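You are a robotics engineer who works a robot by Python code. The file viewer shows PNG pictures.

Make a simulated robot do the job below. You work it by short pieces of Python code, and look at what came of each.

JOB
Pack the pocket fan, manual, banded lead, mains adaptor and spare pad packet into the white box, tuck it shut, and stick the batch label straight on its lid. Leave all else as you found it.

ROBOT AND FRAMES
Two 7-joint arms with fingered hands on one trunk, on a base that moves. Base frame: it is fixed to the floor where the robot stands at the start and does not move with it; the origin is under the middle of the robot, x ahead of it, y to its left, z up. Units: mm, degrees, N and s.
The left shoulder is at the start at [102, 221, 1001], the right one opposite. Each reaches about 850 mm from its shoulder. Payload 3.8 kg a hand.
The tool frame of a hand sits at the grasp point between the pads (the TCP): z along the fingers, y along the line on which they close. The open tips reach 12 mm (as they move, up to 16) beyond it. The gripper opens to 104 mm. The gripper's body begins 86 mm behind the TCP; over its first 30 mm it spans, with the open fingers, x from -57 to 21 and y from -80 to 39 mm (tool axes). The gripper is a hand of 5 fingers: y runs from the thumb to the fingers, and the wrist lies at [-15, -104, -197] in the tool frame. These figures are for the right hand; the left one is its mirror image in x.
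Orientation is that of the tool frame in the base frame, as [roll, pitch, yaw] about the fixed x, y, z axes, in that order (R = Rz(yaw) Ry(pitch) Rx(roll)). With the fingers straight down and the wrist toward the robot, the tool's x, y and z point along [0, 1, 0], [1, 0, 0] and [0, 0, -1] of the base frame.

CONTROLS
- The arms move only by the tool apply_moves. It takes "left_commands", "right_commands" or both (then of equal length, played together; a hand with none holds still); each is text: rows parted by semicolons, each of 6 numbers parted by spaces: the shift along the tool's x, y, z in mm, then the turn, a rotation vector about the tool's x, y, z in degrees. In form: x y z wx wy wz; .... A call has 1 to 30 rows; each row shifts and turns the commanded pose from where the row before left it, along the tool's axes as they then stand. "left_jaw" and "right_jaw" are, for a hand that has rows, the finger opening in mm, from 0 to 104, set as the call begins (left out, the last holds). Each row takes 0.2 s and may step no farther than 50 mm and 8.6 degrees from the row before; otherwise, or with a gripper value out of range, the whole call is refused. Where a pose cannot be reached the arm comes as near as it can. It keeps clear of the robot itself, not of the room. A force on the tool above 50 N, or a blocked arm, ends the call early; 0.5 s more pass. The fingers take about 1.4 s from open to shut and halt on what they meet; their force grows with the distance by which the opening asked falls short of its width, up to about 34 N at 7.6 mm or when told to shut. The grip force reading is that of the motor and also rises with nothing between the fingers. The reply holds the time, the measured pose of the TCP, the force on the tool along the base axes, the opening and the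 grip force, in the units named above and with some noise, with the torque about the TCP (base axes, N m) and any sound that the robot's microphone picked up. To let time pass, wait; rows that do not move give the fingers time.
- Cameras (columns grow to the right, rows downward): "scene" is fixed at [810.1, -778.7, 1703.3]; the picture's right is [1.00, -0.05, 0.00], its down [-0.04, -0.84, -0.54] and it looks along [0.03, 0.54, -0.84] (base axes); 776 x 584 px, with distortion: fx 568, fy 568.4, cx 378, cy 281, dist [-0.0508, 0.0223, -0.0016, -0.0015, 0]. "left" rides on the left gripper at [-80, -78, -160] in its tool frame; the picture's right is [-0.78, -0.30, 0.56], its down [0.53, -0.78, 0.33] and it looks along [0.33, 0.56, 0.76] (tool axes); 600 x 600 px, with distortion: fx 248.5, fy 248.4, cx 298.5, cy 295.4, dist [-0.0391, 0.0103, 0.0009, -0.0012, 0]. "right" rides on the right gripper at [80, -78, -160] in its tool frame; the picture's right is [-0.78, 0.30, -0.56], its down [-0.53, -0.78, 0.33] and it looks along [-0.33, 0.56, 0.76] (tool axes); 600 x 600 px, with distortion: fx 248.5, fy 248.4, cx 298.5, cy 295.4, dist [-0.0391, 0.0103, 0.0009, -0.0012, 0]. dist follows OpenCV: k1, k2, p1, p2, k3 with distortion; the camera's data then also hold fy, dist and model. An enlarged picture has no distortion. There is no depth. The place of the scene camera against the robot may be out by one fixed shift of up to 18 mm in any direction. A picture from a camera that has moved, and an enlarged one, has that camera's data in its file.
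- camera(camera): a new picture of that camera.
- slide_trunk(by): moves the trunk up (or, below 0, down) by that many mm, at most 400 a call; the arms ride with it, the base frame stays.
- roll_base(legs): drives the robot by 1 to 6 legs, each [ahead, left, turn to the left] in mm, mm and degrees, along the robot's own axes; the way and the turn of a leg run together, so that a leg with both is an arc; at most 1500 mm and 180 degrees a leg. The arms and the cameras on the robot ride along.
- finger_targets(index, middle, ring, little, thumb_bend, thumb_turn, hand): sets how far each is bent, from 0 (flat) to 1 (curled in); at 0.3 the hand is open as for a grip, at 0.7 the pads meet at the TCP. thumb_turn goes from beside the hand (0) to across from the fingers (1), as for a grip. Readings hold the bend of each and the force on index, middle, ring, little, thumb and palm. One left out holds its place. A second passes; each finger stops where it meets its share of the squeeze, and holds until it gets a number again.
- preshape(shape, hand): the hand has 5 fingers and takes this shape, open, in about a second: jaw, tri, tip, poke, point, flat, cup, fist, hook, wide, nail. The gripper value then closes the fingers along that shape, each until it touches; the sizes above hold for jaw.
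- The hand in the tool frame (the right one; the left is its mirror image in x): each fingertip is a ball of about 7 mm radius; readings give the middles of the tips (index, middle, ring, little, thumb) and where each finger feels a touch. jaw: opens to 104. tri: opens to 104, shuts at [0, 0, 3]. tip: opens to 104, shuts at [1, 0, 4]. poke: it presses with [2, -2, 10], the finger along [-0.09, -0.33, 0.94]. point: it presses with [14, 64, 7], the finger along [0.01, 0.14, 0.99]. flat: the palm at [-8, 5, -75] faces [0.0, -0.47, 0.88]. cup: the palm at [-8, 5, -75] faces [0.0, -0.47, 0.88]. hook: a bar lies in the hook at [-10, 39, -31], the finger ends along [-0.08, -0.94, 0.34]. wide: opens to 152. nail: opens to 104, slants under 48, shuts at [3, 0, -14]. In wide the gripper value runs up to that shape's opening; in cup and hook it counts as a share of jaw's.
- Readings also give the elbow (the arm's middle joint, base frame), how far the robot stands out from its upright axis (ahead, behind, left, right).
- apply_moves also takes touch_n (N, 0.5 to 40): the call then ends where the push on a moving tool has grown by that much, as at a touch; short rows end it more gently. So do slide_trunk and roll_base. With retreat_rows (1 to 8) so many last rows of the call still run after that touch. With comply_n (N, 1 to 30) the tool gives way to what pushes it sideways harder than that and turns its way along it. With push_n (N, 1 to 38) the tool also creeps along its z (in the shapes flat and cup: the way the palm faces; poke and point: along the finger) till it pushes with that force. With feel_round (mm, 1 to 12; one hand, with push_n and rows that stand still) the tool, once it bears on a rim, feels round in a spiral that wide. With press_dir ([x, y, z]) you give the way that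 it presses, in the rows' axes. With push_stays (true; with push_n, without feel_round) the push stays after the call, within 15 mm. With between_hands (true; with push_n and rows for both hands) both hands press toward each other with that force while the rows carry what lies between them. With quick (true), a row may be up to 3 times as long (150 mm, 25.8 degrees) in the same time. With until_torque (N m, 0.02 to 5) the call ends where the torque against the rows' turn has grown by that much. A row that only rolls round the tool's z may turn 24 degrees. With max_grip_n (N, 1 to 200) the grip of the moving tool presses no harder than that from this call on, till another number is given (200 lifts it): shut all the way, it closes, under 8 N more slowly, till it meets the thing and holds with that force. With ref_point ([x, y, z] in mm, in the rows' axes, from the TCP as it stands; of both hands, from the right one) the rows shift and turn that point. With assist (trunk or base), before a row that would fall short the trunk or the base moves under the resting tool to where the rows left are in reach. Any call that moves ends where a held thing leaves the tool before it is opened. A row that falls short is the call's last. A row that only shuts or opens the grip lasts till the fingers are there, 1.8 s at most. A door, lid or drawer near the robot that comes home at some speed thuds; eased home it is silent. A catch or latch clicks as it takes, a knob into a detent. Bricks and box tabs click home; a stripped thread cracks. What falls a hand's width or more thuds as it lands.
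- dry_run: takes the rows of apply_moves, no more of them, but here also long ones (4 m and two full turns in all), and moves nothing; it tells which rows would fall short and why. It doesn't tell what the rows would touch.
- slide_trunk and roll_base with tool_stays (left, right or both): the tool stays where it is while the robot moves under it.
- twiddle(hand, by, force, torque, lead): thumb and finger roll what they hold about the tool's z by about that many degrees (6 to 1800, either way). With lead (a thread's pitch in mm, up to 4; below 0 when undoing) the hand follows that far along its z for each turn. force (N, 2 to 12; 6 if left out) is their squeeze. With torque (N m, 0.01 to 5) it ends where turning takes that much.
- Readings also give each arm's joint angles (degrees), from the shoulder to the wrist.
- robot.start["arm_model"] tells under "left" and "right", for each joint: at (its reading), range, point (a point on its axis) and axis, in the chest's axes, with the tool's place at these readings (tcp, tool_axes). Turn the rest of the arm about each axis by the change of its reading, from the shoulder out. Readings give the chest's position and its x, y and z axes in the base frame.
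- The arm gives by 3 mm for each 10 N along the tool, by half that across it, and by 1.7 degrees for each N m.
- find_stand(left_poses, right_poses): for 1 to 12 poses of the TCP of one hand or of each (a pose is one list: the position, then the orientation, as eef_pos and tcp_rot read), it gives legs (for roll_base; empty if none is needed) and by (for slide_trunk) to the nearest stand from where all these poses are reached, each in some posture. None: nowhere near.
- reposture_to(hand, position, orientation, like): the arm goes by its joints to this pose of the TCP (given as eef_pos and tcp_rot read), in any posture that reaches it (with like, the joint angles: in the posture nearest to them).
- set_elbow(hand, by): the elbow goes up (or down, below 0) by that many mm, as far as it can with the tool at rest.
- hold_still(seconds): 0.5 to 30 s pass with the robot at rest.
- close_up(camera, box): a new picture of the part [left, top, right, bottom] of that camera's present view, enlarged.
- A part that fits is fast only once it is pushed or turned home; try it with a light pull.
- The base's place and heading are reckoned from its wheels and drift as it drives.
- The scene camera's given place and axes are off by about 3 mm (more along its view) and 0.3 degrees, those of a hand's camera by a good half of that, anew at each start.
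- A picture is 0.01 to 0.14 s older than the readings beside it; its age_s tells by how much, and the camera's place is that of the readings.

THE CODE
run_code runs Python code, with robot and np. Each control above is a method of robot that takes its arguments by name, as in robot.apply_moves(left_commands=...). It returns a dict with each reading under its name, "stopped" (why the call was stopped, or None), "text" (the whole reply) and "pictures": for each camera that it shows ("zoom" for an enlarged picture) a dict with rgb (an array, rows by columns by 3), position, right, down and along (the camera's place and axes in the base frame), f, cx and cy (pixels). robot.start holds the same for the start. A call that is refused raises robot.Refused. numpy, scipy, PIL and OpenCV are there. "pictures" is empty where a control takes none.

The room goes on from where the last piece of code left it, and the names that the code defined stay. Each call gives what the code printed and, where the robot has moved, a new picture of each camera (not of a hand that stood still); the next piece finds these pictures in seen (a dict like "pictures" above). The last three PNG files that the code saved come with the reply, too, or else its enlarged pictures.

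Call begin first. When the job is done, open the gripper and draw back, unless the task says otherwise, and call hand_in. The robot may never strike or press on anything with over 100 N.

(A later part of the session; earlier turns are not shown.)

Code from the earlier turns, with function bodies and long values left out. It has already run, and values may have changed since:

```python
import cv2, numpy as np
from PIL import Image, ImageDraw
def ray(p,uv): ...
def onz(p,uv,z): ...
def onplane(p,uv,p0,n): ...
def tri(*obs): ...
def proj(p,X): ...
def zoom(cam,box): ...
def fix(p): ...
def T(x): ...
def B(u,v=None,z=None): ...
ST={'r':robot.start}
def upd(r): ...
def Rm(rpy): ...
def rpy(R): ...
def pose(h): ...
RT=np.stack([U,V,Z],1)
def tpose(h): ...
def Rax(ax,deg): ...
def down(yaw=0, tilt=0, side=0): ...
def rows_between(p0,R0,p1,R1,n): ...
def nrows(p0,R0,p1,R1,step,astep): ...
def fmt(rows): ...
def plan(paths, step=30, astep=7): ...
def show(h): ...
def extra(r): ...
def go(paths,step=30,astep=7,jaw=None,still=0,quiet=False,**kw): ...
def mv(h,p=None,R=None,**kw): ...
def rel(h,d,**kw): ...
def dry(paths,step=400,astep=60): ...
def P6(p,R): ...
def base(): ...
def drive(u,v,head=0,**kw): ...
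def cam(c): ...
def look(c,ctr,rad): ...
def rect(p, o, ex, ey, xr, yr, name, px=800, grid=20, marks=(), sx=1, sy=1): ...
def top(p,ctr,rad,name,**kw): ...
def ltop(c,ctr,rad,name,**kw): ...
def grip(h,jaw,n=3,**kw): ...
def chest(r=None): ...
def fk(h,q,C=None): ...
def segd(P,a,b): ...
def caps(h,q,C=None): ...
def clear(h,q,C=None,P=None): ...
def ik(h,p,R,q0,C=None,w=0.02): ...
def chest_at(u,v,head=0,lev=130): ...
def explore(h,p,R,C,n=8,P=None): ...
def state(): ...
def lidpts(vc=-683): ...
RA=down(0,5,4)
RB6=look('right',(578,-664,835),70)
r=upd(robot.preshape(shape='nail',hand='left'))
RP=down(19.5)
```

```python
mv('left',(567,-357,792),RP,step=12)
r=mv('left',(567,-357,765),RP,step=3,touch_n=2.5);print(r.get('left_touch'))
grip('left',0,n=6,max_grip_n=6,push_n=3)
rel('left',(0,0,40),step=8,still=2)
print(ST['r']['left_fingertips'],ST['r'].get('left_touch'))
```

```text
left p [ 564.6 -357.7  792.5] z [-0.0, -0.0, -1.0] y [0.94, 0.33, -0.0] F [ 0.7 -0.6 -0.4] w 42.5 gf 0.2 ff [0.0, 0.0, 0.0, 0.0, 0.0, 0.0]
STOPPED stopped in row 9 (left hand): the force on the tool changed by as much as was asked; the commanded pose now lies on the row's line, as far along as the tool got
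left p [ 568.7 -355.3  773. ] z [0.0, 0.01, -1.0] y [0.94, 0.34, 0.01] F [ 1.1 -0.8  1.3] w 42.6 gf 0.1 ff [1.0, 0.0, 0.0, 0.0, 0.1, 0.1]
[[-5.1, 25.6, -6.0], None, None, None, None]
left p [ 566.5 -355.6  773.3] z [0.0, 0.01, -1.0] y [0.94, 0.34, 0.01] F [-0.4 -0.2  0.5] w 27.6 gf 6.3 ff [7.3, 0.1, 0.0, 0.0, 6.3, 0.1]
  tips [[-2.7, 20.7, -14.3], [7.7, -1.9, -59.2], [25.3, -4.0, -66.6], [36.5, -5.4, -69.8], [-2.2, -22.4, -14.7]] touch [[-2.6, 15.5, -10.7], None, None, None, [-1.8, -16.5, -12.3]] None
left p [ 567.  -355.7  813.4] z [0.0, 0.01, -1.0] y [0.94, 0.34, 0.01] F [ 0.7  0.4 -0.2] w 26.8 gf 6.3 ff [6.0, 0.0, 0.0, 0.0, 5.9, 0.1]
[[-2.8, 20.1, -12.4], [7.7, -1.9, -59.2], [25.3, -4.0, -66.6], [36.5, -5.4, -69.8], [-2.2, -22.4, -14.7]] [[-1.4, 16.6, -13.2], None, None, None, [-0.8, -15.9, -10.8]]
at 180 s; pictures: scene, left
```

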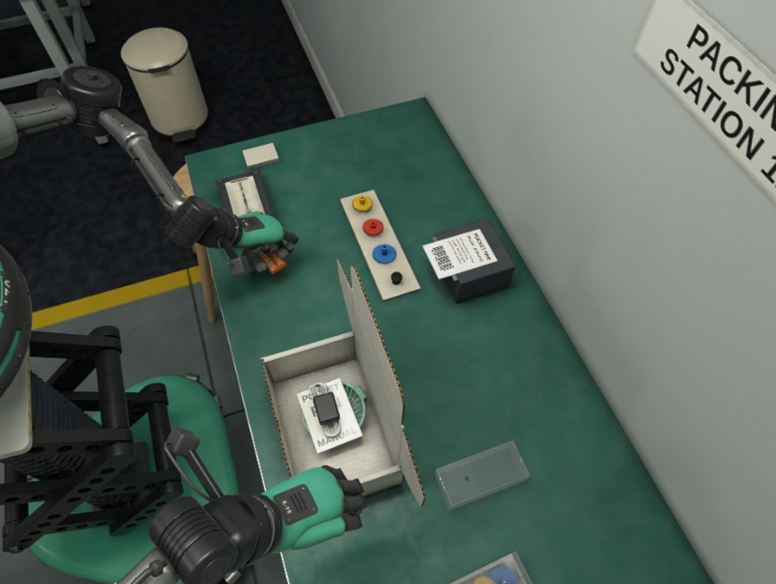

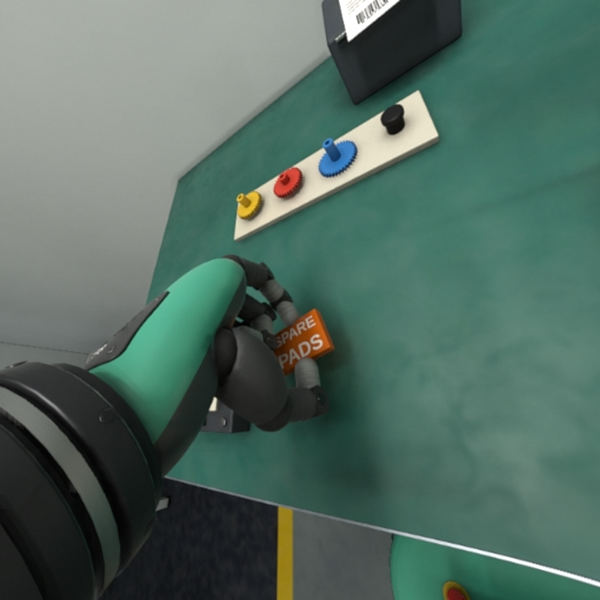

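```python
mv('right',(500,-945,960),down(10),step=25);state()
RQ=down(-22)
go({'left':[((567,-356,920),RP),((575,-600,920),RQ),((586,-752,910),RQ)]},step=25)
mv('left',(586,-752,815),RQ,step=5,touch_n=2.5);state()
print(ST['r'].get('left_touch'))
z=look('right',(586,-740,830),110);Image.fromarray(z['rgb']).save('a.png')
z=look('scene',(586,-740,830),110);Image.fromarray(z['rgb']).save('b.png')
```

```text
right p [ 499.9 -946.2  960.2] z [0.0, -0.0, -1.0] y [0.98, 0.18, 0.0] F [-0.  -0.1 -0.5] w 44.4 gf 0.0 ff [0.0, 0.0, 0.0, 0.1, 0.0, 0.0]
base (array([ 101. , -473.6]), 0.0) trunk [-233.0, 223.0] out [531.0, 382.0, 465.0, 559.0]
  left [64.7, 43.8, -81.5, 118.1, 25.4, -90.4, 93.5] elbow [ 344.9  -68.4 1032.5] {'upper': 480, 'fore': 192, 'wrist': 145, 'cam': 119, 'stalk': 132, 'wallR': 629, 'table': 79}
  right [66.6, 112.2, -66.6, 115.0, 103.1, -43.5, -8.7] elbow [  75.6 -972.  1212.3] {'upper': 466, 'fore': 287, 'wrist': 158, 'cam': 242, 'stalk': 255, 'wallR': 86, 'table': 228}
left p [ 587.4 -752.4  910.6] z [-0.0, -0.0, -1.0] y [0.93, -0.37, -0.0] F [-0.2 -0.4 -0.7] w 26.8 gf 5.6 ff [6.3, 0.0, 0.0, 0.0, 6.4, 0.0]
left p [ 584.6 -751.4  813.9] z [-0.0, -0.0, -1.0] y [0.93, -0.37, -0.0] F [-0.3  0.3 -0.1] w 27.1 gf 6.2 ff [6.8, 0.0, 0.0, 0.0, 6.8, 0.0]
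base (array([ 101. , -473.6]), 0.0) trunk [-233.0, 223.0] out [548.0, 382.0, 335.0, 559.0]
  left [75.9, -22.2, -91.5, 51.8, 37.2, -63.3, 63.9] elbow [ 387.1 -390.  1060.6] {'upper': 251, 'fore': 123, 'wrist': 29, 'cam': 144, 'stalk': 122, 'wallR': 290, 'table': 80}
  right [66.5, 112.2, -66.6, 115.2, 102.9, -43.5, -8.4] elbow [  75.6 -972.  1212.3] {'upper': 466, 'fore': 287, 'wrist': 158, 'cam': 242, 'stalk': 255, 'wallR': 86, 'table': 227}
[[-1.0, 15.8, -11.5], None, None, None, [-1.9, -15.5, -13.1]]
at 191 s; pictures: scene, right, left, a.png, b.png
```

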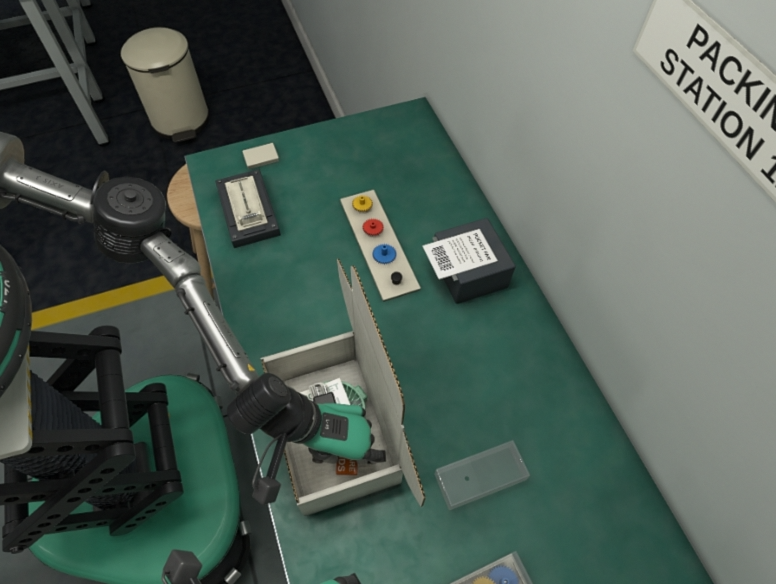

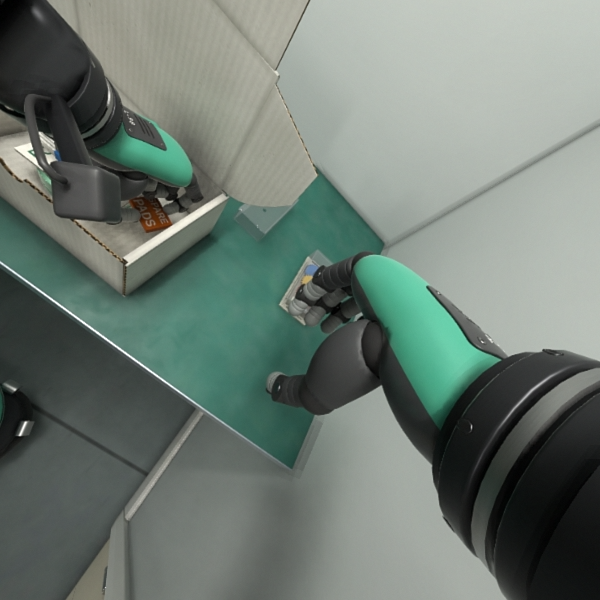

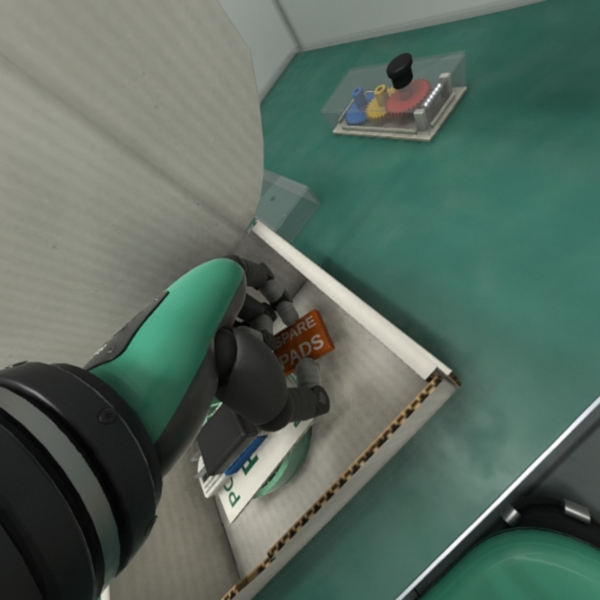

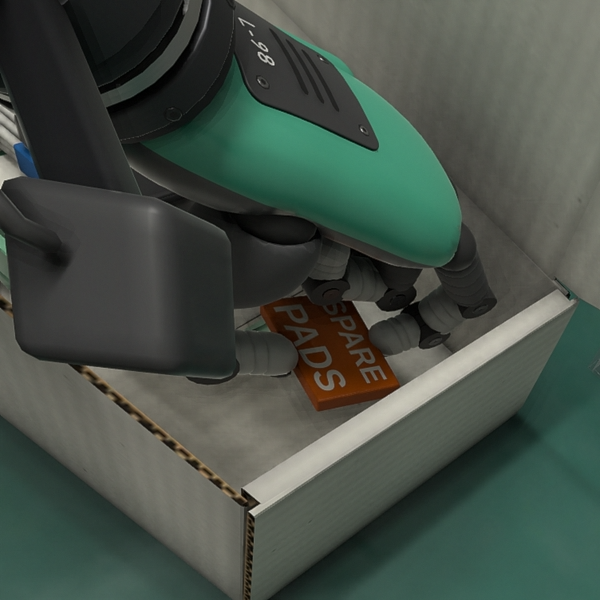

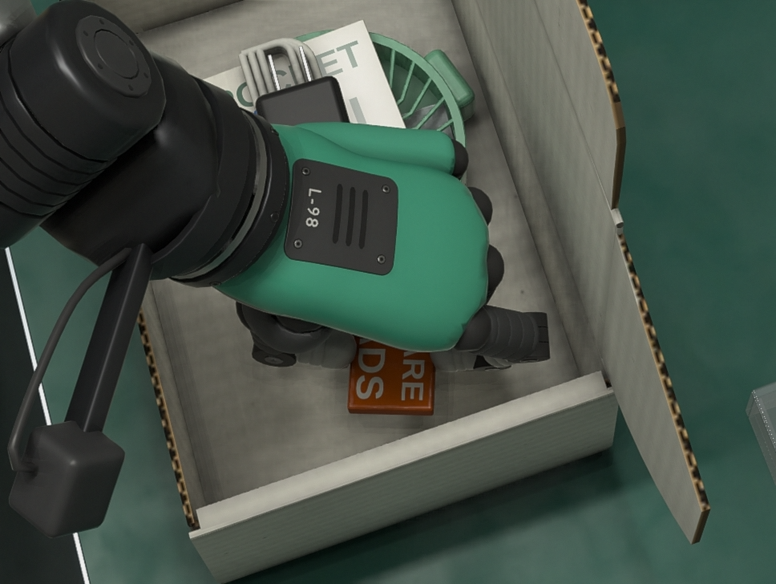

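```python
r=mv('left',(583,-751,774),down(-18),step=3,touch_n=2)
print(r.get('left_touch'))
z=look('scene',(586,-740,830),110);Image.fromarray(z['rgb']).save('b.png')
```

```text
left p [ 584.6 -749.5  791.8] z [0.0, 0.01, -1.0] y [0.94, -0.35, -0.0] F [-0.   0.2  0.6] w 26.9 gf 5.7 ff [6.6, 0.1, 0.1, 0.0, 6.9, 0.1]
[[-0.6, 14.8, -12.3], None, None, None, [-2.2, -16.4, -13.3]]
at 193 s; pictures: scene, left, b.png
```

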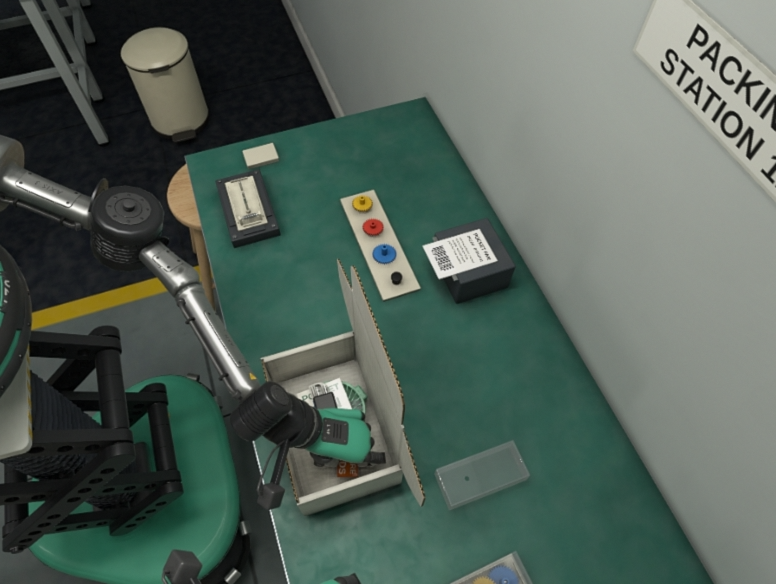

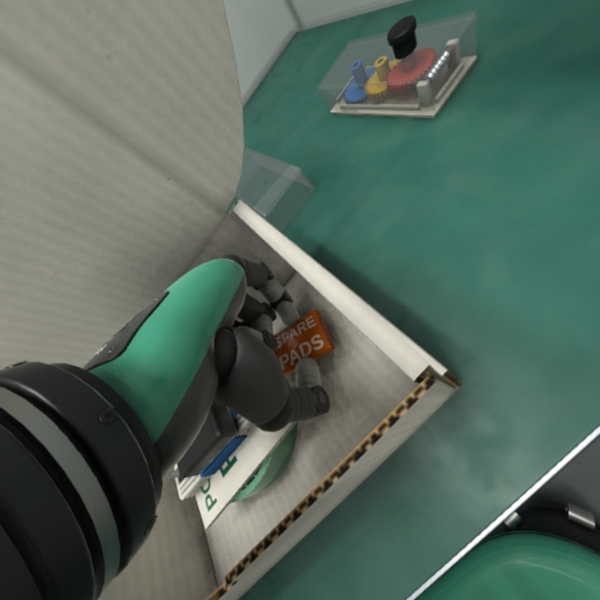

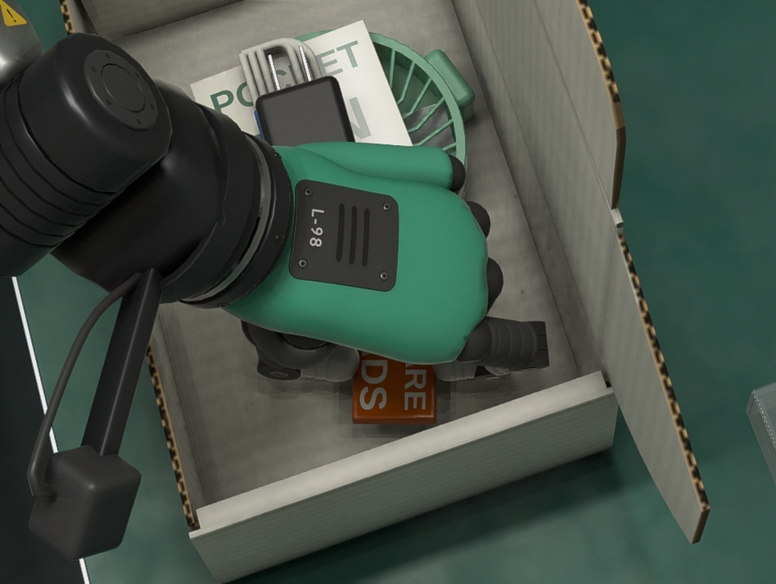

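```python
print(ST['r']['text'][-700:]);print(ST['r']['left_joint angles'])
r=mv('left',(585,-749,776),down(-24),step=3,touch_n=2)
print(r.get('left_touch'));print(r['text'][-300:])
```

```text
_width: 44.4
right_finger_force: 0.2
right_shape: jaw
right_bend: [0.51, 0.52, 0.52, 0.52, 0.52, 1.0]
right_finger forces: [0.0, 0.1, 0.0, 0.1, 0.0, 0.0]
right_fingertips: [[6.0, 31.7, 4.0], [-10.5, 31.1, 4.5], [-25.9, 31.0, 0.5], [-43.0, 33.3, -11.7], [-0.5, -32.3, 2.6]]
right_joint angles: [66.5, 112.2, -66.6, 115.2, 102.9, -43.5, -8.4]
right_elbow: [353.3, -908.7, 1212.3]
left joints allow a turn about the tool's z of: [60.0, 0.0]
trunk travel left (down, up): [-233.0, 223.0]
robot x, y, heading: [233.6, -424.2, 16.8]
stands out: [548.0, 382.0, 335.0, 559.0]
chest position: [236.9, -421.4, 1161.3]
chest axes: [[0.9511, 0.2799, -0.1308], [-0.2824, 0.9593, 0.0002], [0.1255, 0.0368, 0.9914]]
[73.8, -23.7, -92.8, 48.2, 35.4, -62.1, 65.3]
left p [ 585.1 -748.   776. ] z [0.0, -0.01, -1.0] y [0.91, -0.4, 0.01] F [-0.4  0.7  1.3] w 27.0 gf 5.9 ff [6.2, 0.0, 0.1, 0.0, 6.4, 0.0]
[[-1.3, 14.7, -12.8], None, None, None, [-1.7, -16.4, -12.3]]
turn about the tool's z of: [50.0, 0.0]
trunk travel left (down, up): [-233.0, 223.0]
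robot x, y, heading: [233.6, -424.2, 16.8]
stands out: [548.0, 382.0, 335.0, 559.0]
chest position: [236.9, -421.4, 1161.3]
chest axes: [[0.9511, 0.28, -0.1307], [-0.2824, 0.9593, 0.0002], [0.1255, 0.0368, 0.9914]]
at 195 s; pictures: scene, left
```

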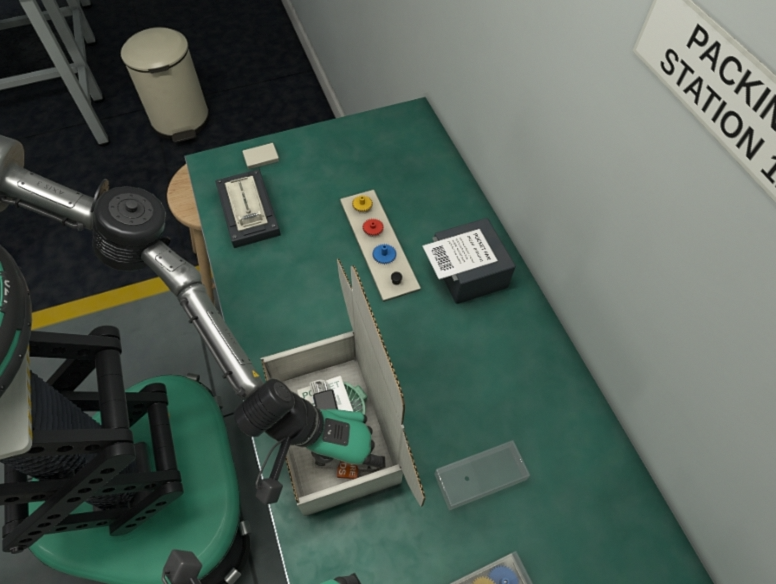

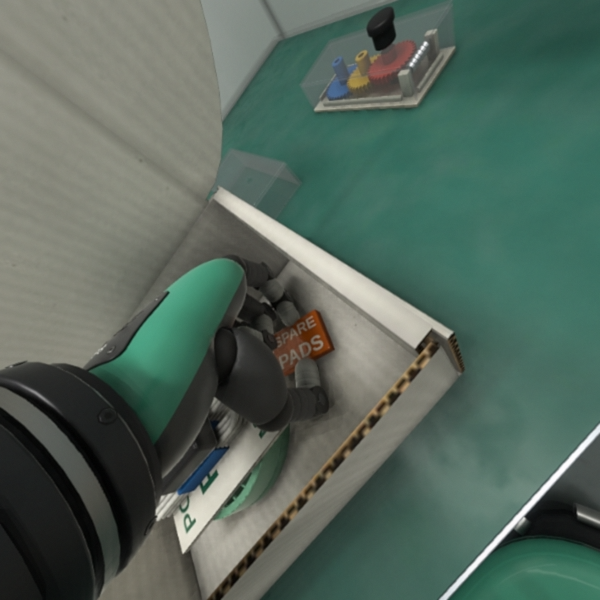

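```python
grip('left',40,n=3)
go({'left':[((585,-748,830),down(-25)),((578,-740,920),down(-25)),((540,-560,960),down(-30))]},step=15)
z=ltop('scene',(575,-690,815),130,'a',grid=20)
z=ltop('left',(575,-683,815),130,'b',grid=20)
```

```text
left p [ 585.2 -748.1  776.1] z [0.0, -0.01, -1.0] y [0.91, -0.4, 0.01] F [ 0.2  0.6 -0.1] w 40.3 gf 0.1 ff [0.2, 0.0, 0.2, 0.2, 0.0, 0.0]
  tips [[-0.9, 27.3, -14.0], [8.3, -4.0, -47.9], [24.9, -7.1, -53.3], [36.5, -7.5, -62.5], [-2.2, -28.4, -14.9]] touch None None
left p [ 540.3 -559.2  963.5] z [-0.01, 0.0, -1.0] y [0.87, -0.5, -0.01] F [ 0.4  0.7 -0.5] w 40.1 gf 0.0 ff [0.0, 0.1, 0.0, 0.0, 0.0, 0.0]
at 202 s; pictures: scene, left, a.png, b.png
```

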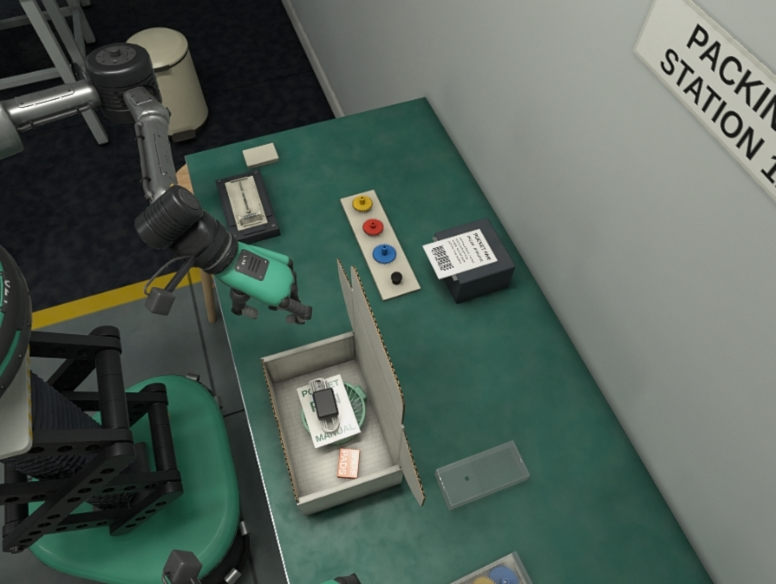

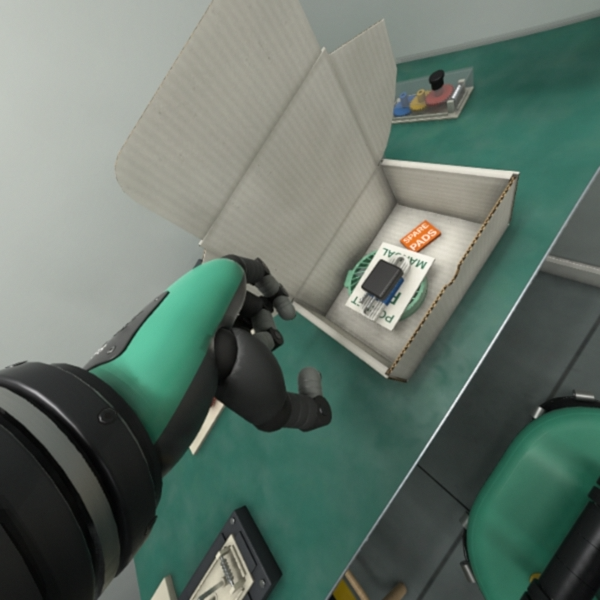

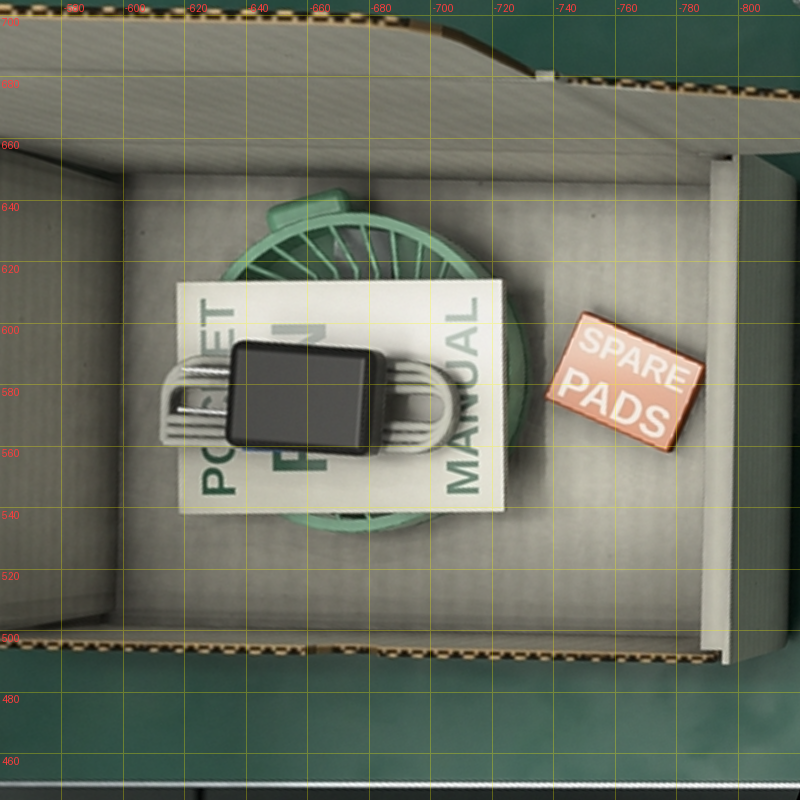

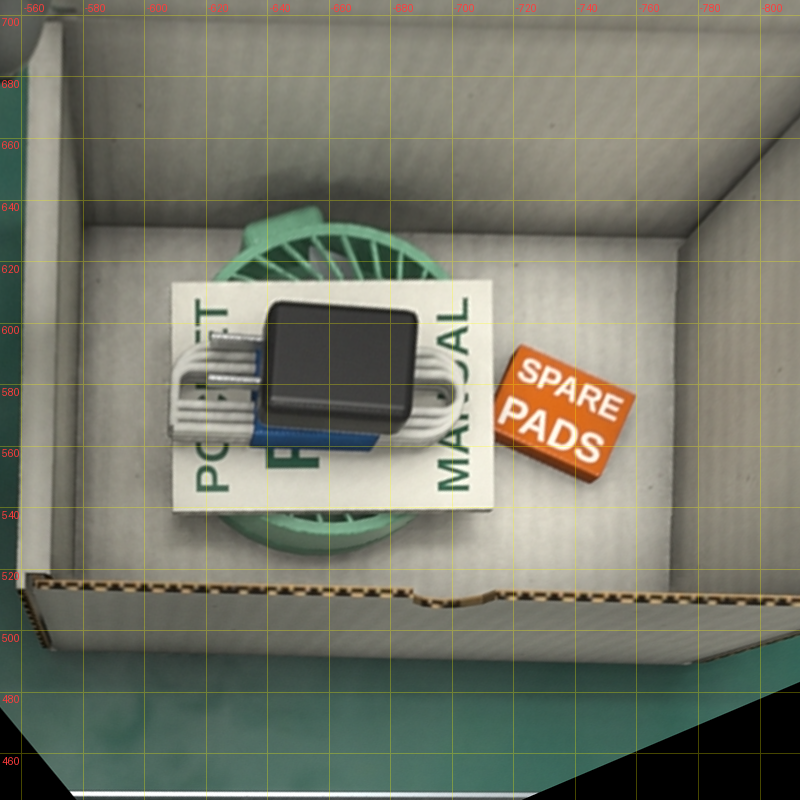

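```python
L5=ltop('left',(575,-683,870),135,'a',grid=10,px=1000)
R5=ltop('right',(575,-683,870),135,'b',grid=10,px=1000)
mv('left',(560,-420,960),down(-70),step=30)
r=upd(robot.preshape(shape='point',hand='left'));print(r['left_fingertips'],r['left_bend'])
z=look('scene',(560,-420,1000),130);Image.fromarray(z['rgb']).save('c.png')
```

```text
left p [ 560.3 -421.8  961.2] z [0.0, -0.0, -1.0] y [0.34, -0.94, 0.0] F [0.1 1.1 0.2] w 40.1 gf 0.1 ff [0.0, 0.1, 0.0, 0.0, 0.0, 0.0]
[[-14.2, 67.3, -1.0], [9.6, -8.8, -52.0], [25.4, -10.2, -57.1], [36.8, -9.5, -62.4], [-18.0, 32.6, -25.8]] [0.25, 0.96, 0.96, 0.97, 0.98, 0.6]
at 206 s; pictures: scene, left, a.png, b.png, c.png
```

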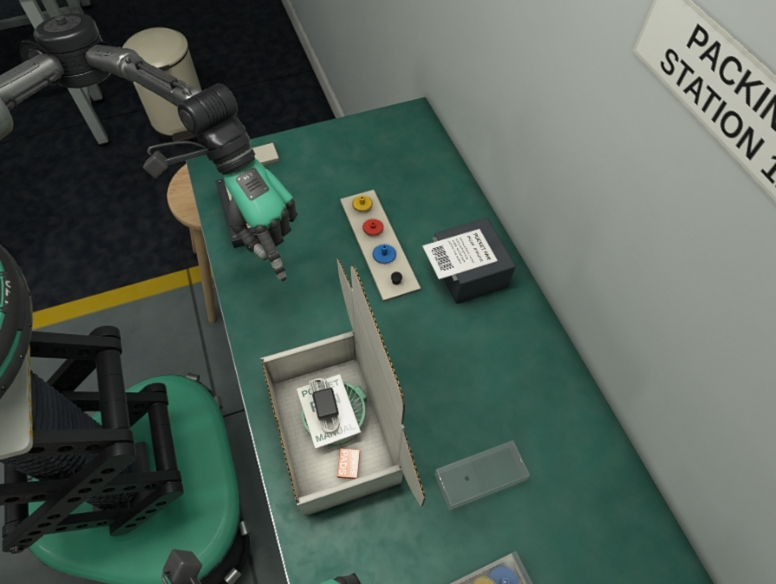

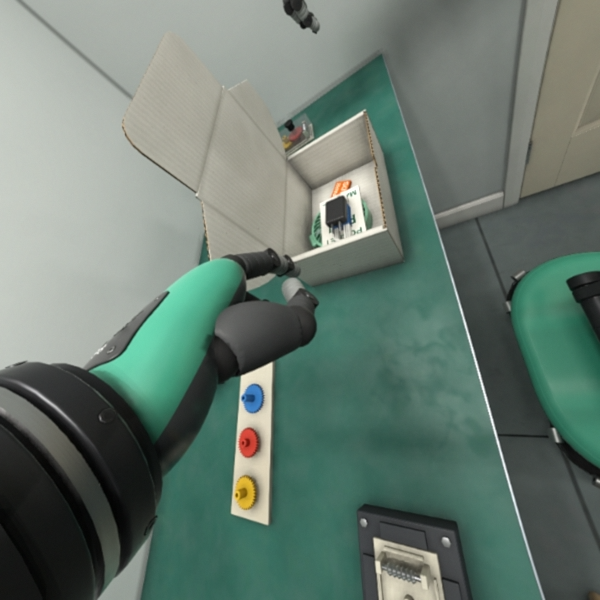

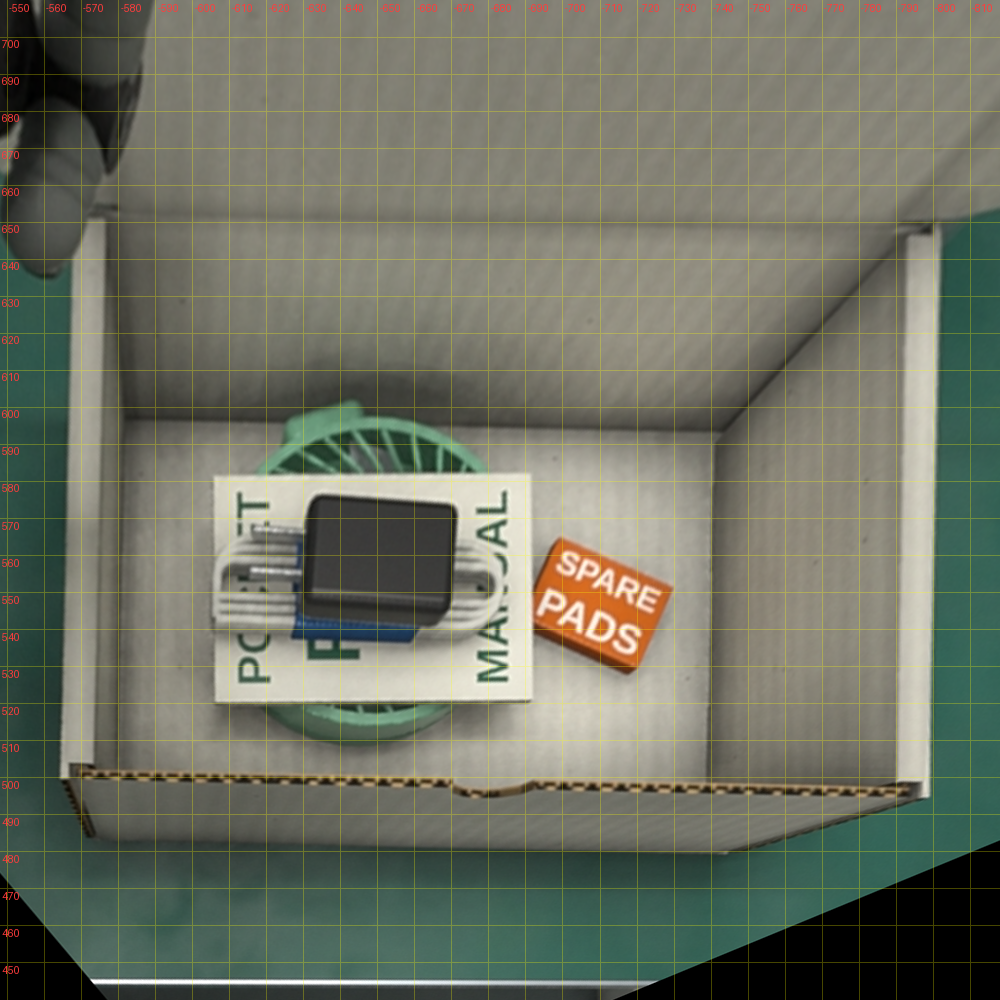

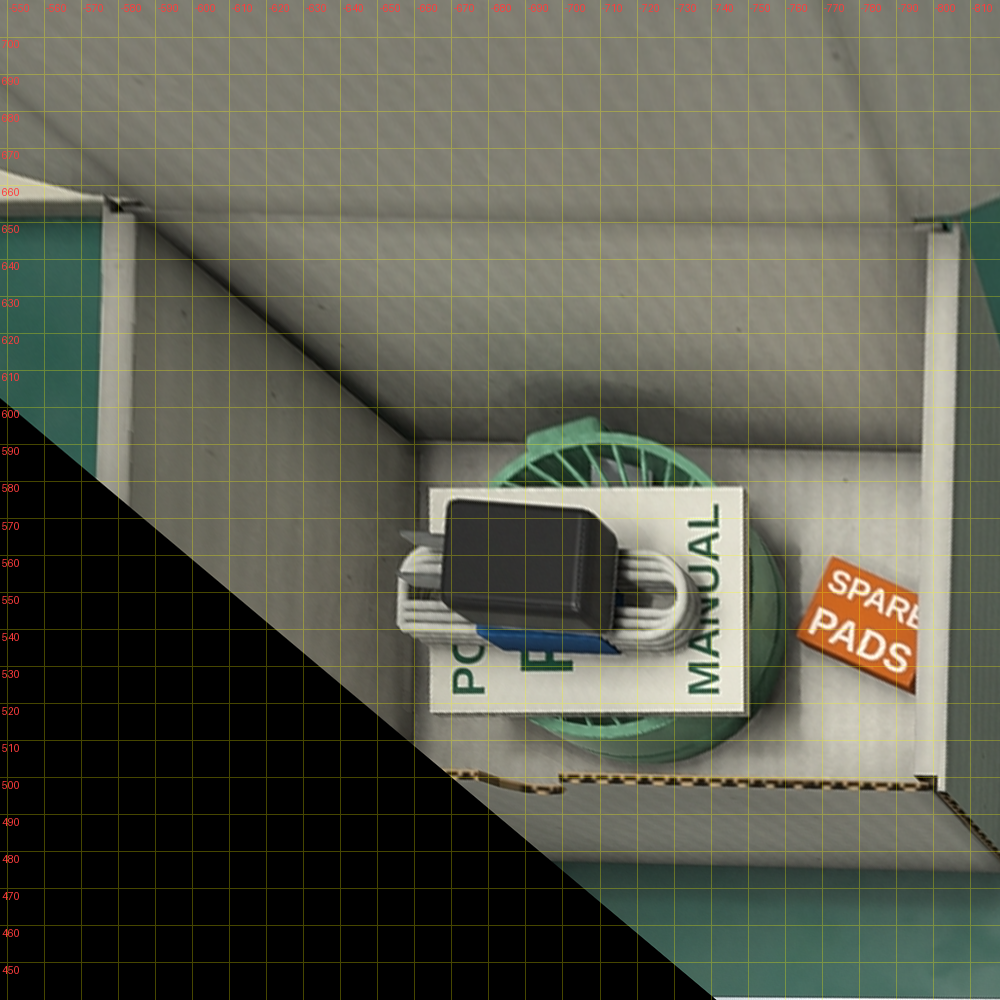

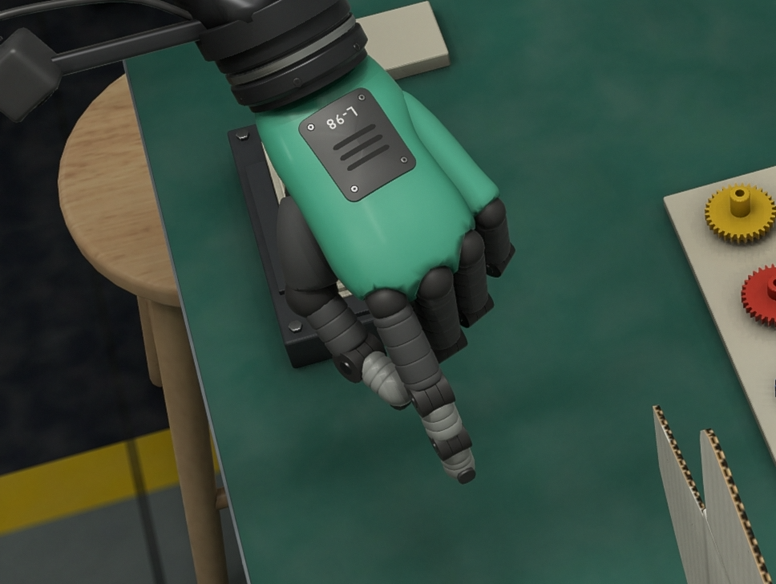

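```python
BX={'O':np.array([653.5,-688,867.]),'ang':-1.15}
def bax():
    R=Rax([0,0,1],BX['ang']);return R[:,0],R[:,1],R[:,2]
def bp(a,b,c):
    ea,eb,ez=bax();return BX['O']+a*ea+b*eb+c*ez
def lidax(al):
    ea,eb,ez=bax();al=np.radians(al)
    return -np.cos(al)*ea+np.sin(al)*ez, -np.sin(al)*ea-np.cos(al)*ez
def wing(sg,al,ph,s,w,off=0):
    ea,eb,ez=bax();es,en=lidax(al);ph=np.radians(ph)
    return BX['O']+s*es+sg*104*eb+w*(np.cos(ph)*sg*eb+np.sin(ph)*en)+off*(np.sin(ph)*sg*eb-np.cos(ph)*en)
def lidp(al,s,b,off=0):
    ea,eb,ez=bax();es,en=lidax(al);return BX['O']+s*es+b*eb-off*en
def flap(al,ps,t,b,off=0):
    ea,eb,ez=bax();es,en=lidax(al);ps=np.radians(ps)
    return BX['O']+146*es+b*eb+t*(np.cos(ps)*es+np.sin(ps)*en)+off*(np.sin(ps)*es-np.cos(ps)*en)
def tiploc(h,i=0): return np.array(ST['r'][h+'_fingertips'][i],float)
def tippos(h,i=0):
    p,R=tpose(h);return p+R@tiploc(h,i)
def at(h,tip,R,i=0): return (np.array(tip,float)-R@tiploc(h,i),R)
def wire(al,pl,pr,ps):
    L=[]
    L.append([bp(0,118,0),bp(-154,118,0),bp(-154,-118,0),bp(0,-118,0),bp(0,118,0)])
    L.append([lidp(al,0,104),lidp(al,146,104),lidp(al,146,-104),lidp(al,0,-104)])
    for sg,ph in((1,pl),(-1,pr)):
        L.append([wing(sg,al,ph,s+2,w) for w,s in[(0,2),(20,7),(40,18),(60,38),(78,62),(78,111),(0,138)]])
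    L.append([flap(al,ps,t,b) for t,b in[(0,99),(55,99),(73,92),(80,75),(80,-75),(73,-92),(55,-99),(0,-99)]])
    return L
def overlay(p,L,name=None,shift=(0,0,0)):
    im=Image.fromarray(p['rgb']).convert('RGB');d=ImageDraw.Draw(im)
    for l in L:
        pts=np.vstack([np.linspace(a,b,6) for a,b in zip(l[:-1],l[1:])])+np.array(shift)
        uv=proj(p,pts@RT.T);d.line([tuple(x) for x in uv],fill=(255,0,255))
    if name: im.save(name+'.png')
    return im
RW=down(-90,25)
go({'left':[at('left',(600,-440,945),RW),at('left',(685,-450,940),RW),at('left',wing(1,92,0,70,55,22),RW)]},step=25)
z0=look('scene',(620,-688,940),230)
go({'left':[at('left',wing(1,92,ph,70,55,8.5),RW) for ph in(0,10,20,30,40,45)]},step=6,still=2)
print(ST['r'].get('left_touch'))
z=look('scene',(620,-688,940),230);overlay(z,wire(92,45,0,0),'a',shift=(-2,-5,0))
z=look('right',(620,-688,940),230);overlay(z,wire(92,45,0,0),'b')
```

```text
left p [ 696.5 -469.2  903.7] z [-0.01, -0.42, -0.91] y [0.0, -0.91, 0.42] F [0.2 0.4 0.4] w 95.9 gf 0.1 ff [0.0, 0.1, 0.0, 0.1, 0.0, 0.0]
left p [ 639.6 -480.6  910.5] z [0.0, -0.42, -0.91] y [-0.0, -0.91, 0.42] F [ 2.3  1.  -0.3] w 95.9 gf 0.0 ff [1.4, 0.0, 0.0, 0.1, 0.0, 0.1]
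[[-18.9, 67.0, 4.0], None, None, None, None]
at 212 s; pictures: scene, left, a.png, b.png
```

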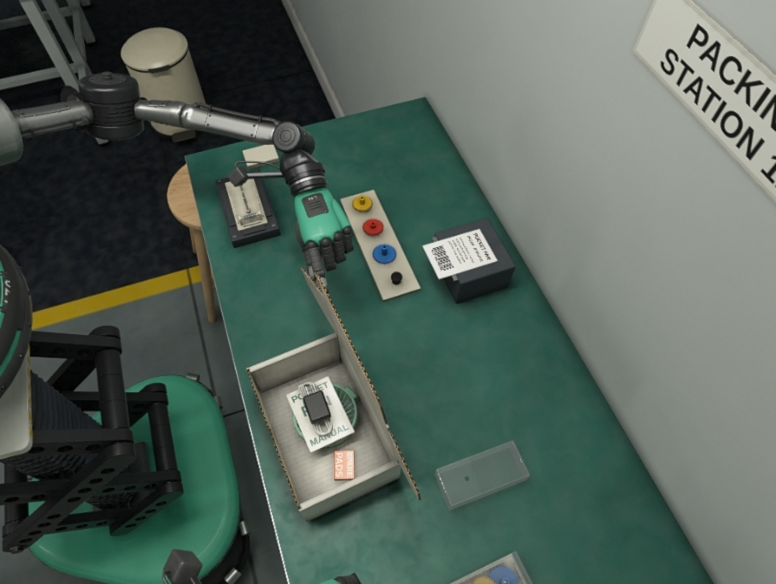

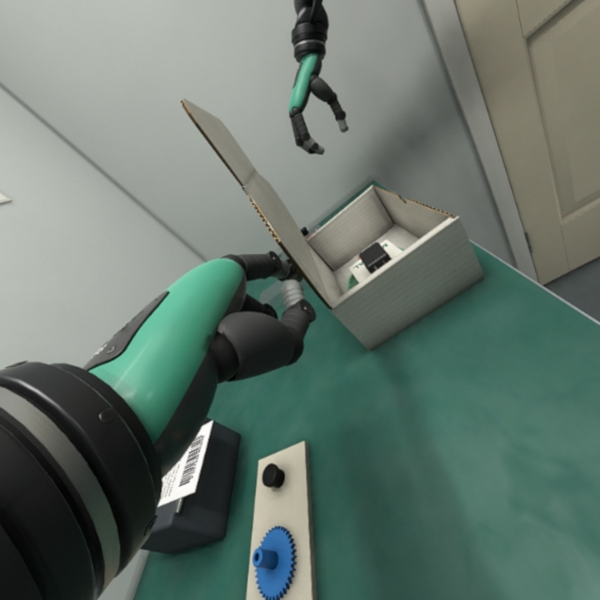

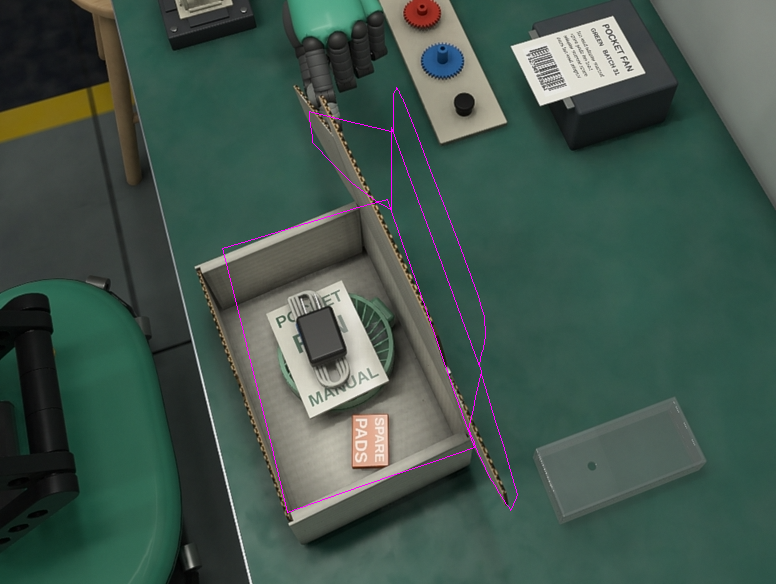

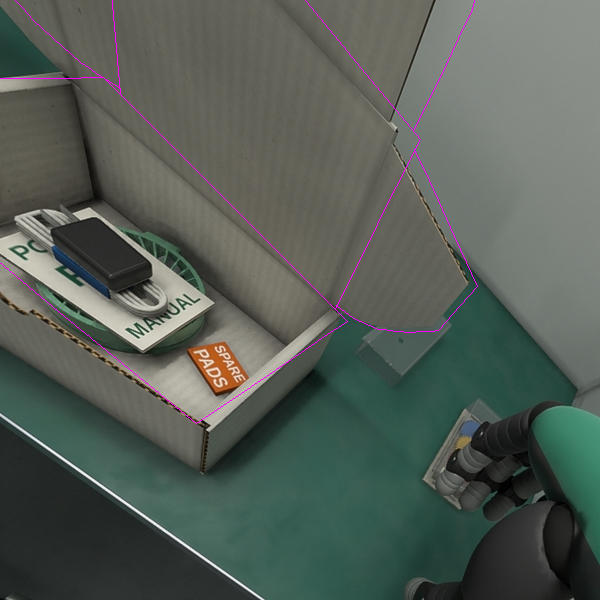

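```python
zA=look('scene',(620,-688,940),230);LA=cam('left')
t0=tippos('left');print(t0)
go({'left':[at('left',t0+(25,10,0),RW),at('left',t0+(40,70,0),RW)]},step=10,still=2)
zB=look('scene',(620,-688,940),230);Image.fromarray(np.vstack([zA['rgb'],zB['rgb']])).save('a.png')
L6=ltop('left',(565,-688,867),150,'b',grid=10,px=1000)
```

```text
[ 625.4 -537.6  936.8]
left p [ 679.  -411.4  912.9] z [-0.0, -0.42, -0.91] y [-0.0, -0.91, 0.42] F [ 0.3  0.4 -0.2] w 95.9 gf 0.0 ff [0.0, 0.0, 0.0, 0.0, 0.0, 0.1]
at 215 s; pictures: scene, left, a.png, b.png
```

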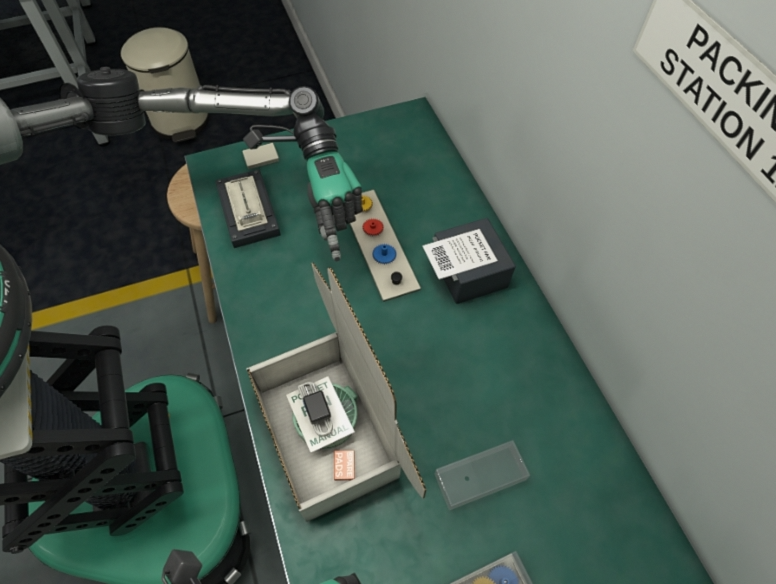

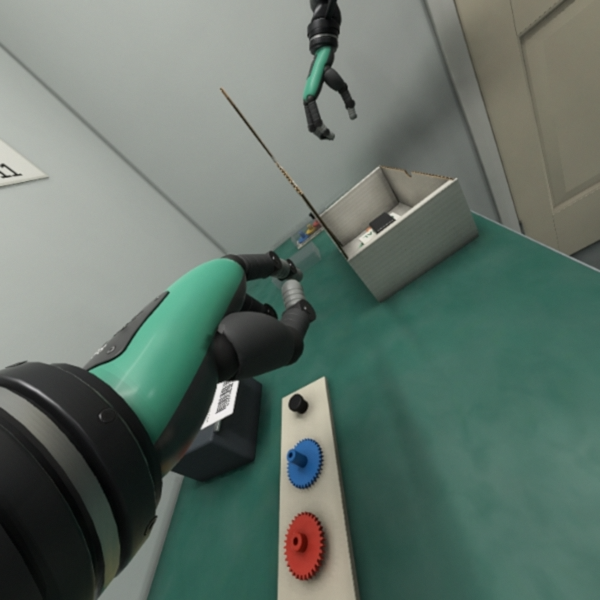

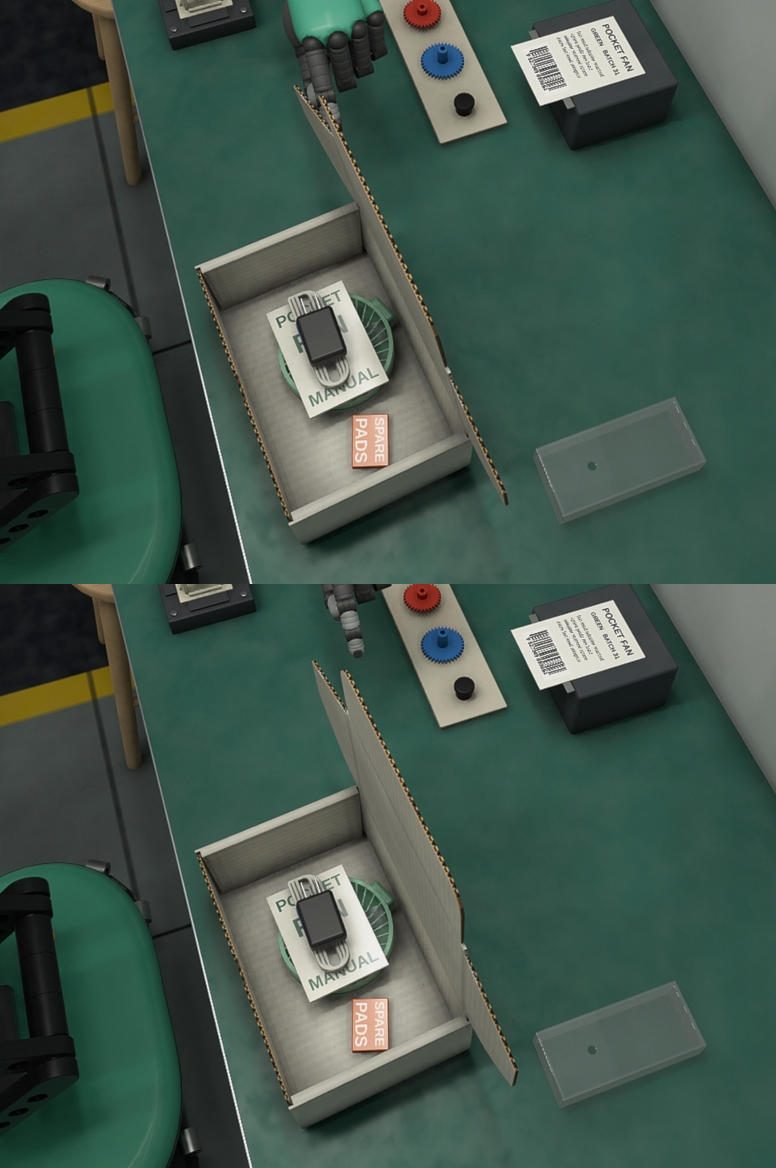

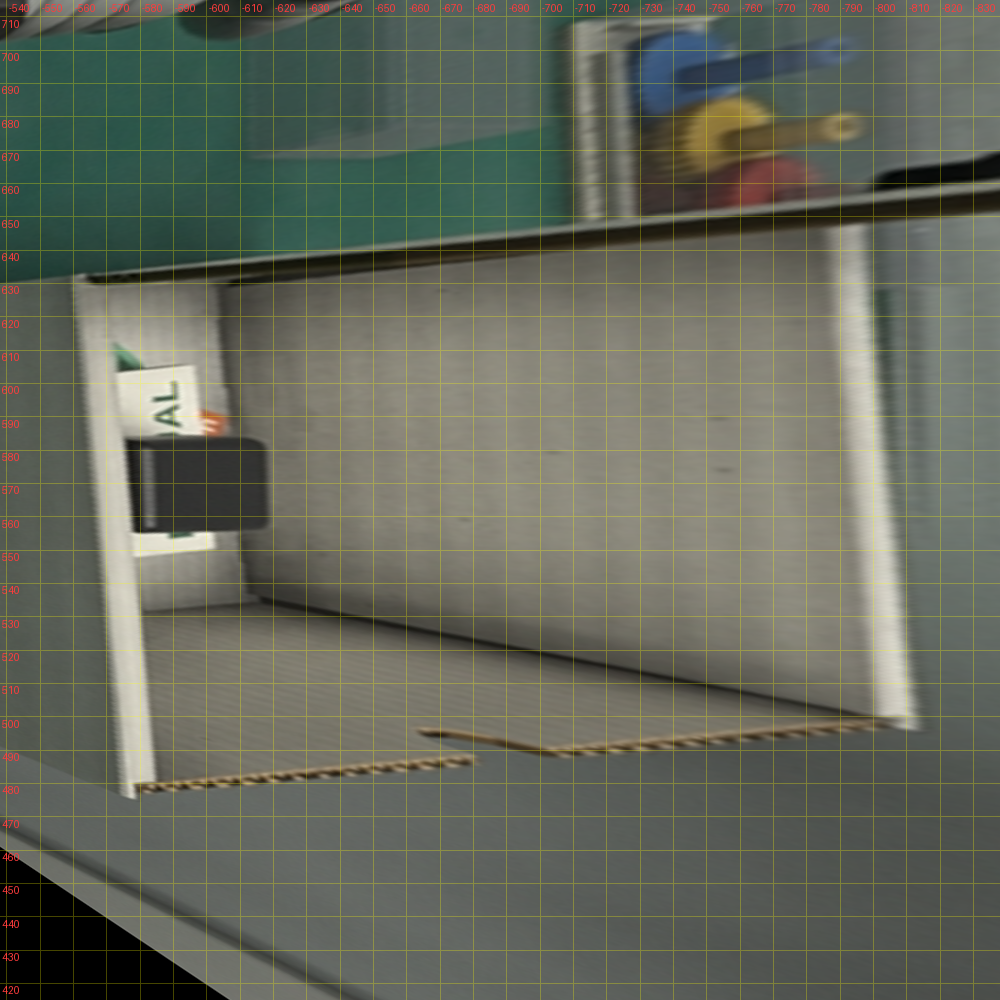

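```python
SH=np.array([0.3,-16.0,-1.5])+B(2.5,4.5,0)
go({'left':[((660,-400,960),down(-88,10)),((545,-470,960),down(-85))]},step=25)
r=upd(robot.preshape(shape='jaw',hand='left'))
mv('left',(545,-560,930),down(-85),jaw=44)
S7=ltop('scene',(565,-685,867),150,'a',grid=10,px=1000)
L7=ltop('left',(565,-685,867),150,'b',grid=10,px=1000)
```

```text
left p [ 543.9 -469.   957.8] z [-0.0, 0.0, -1.0] y [0.09, -1.0, -0.0] F [-0.1  0.3 -0.1] w 95.9 gf 0.1 ff [0.0, 0.0, 0.1, 0.1, 0.1, 0.0]
left p [ 546.7 -561.2  929.7] z [0.0, -0.0, -1.0] y [0.08, -1.0, 0.0] F [ 0.1  0.1 -0.3] w 43.9 gf 0.1 ff [0.1, 0.0, 0.0, 0.1, 0.0, 0.1]
at 220 s; pictures: scene, left, a.png, b.png
```

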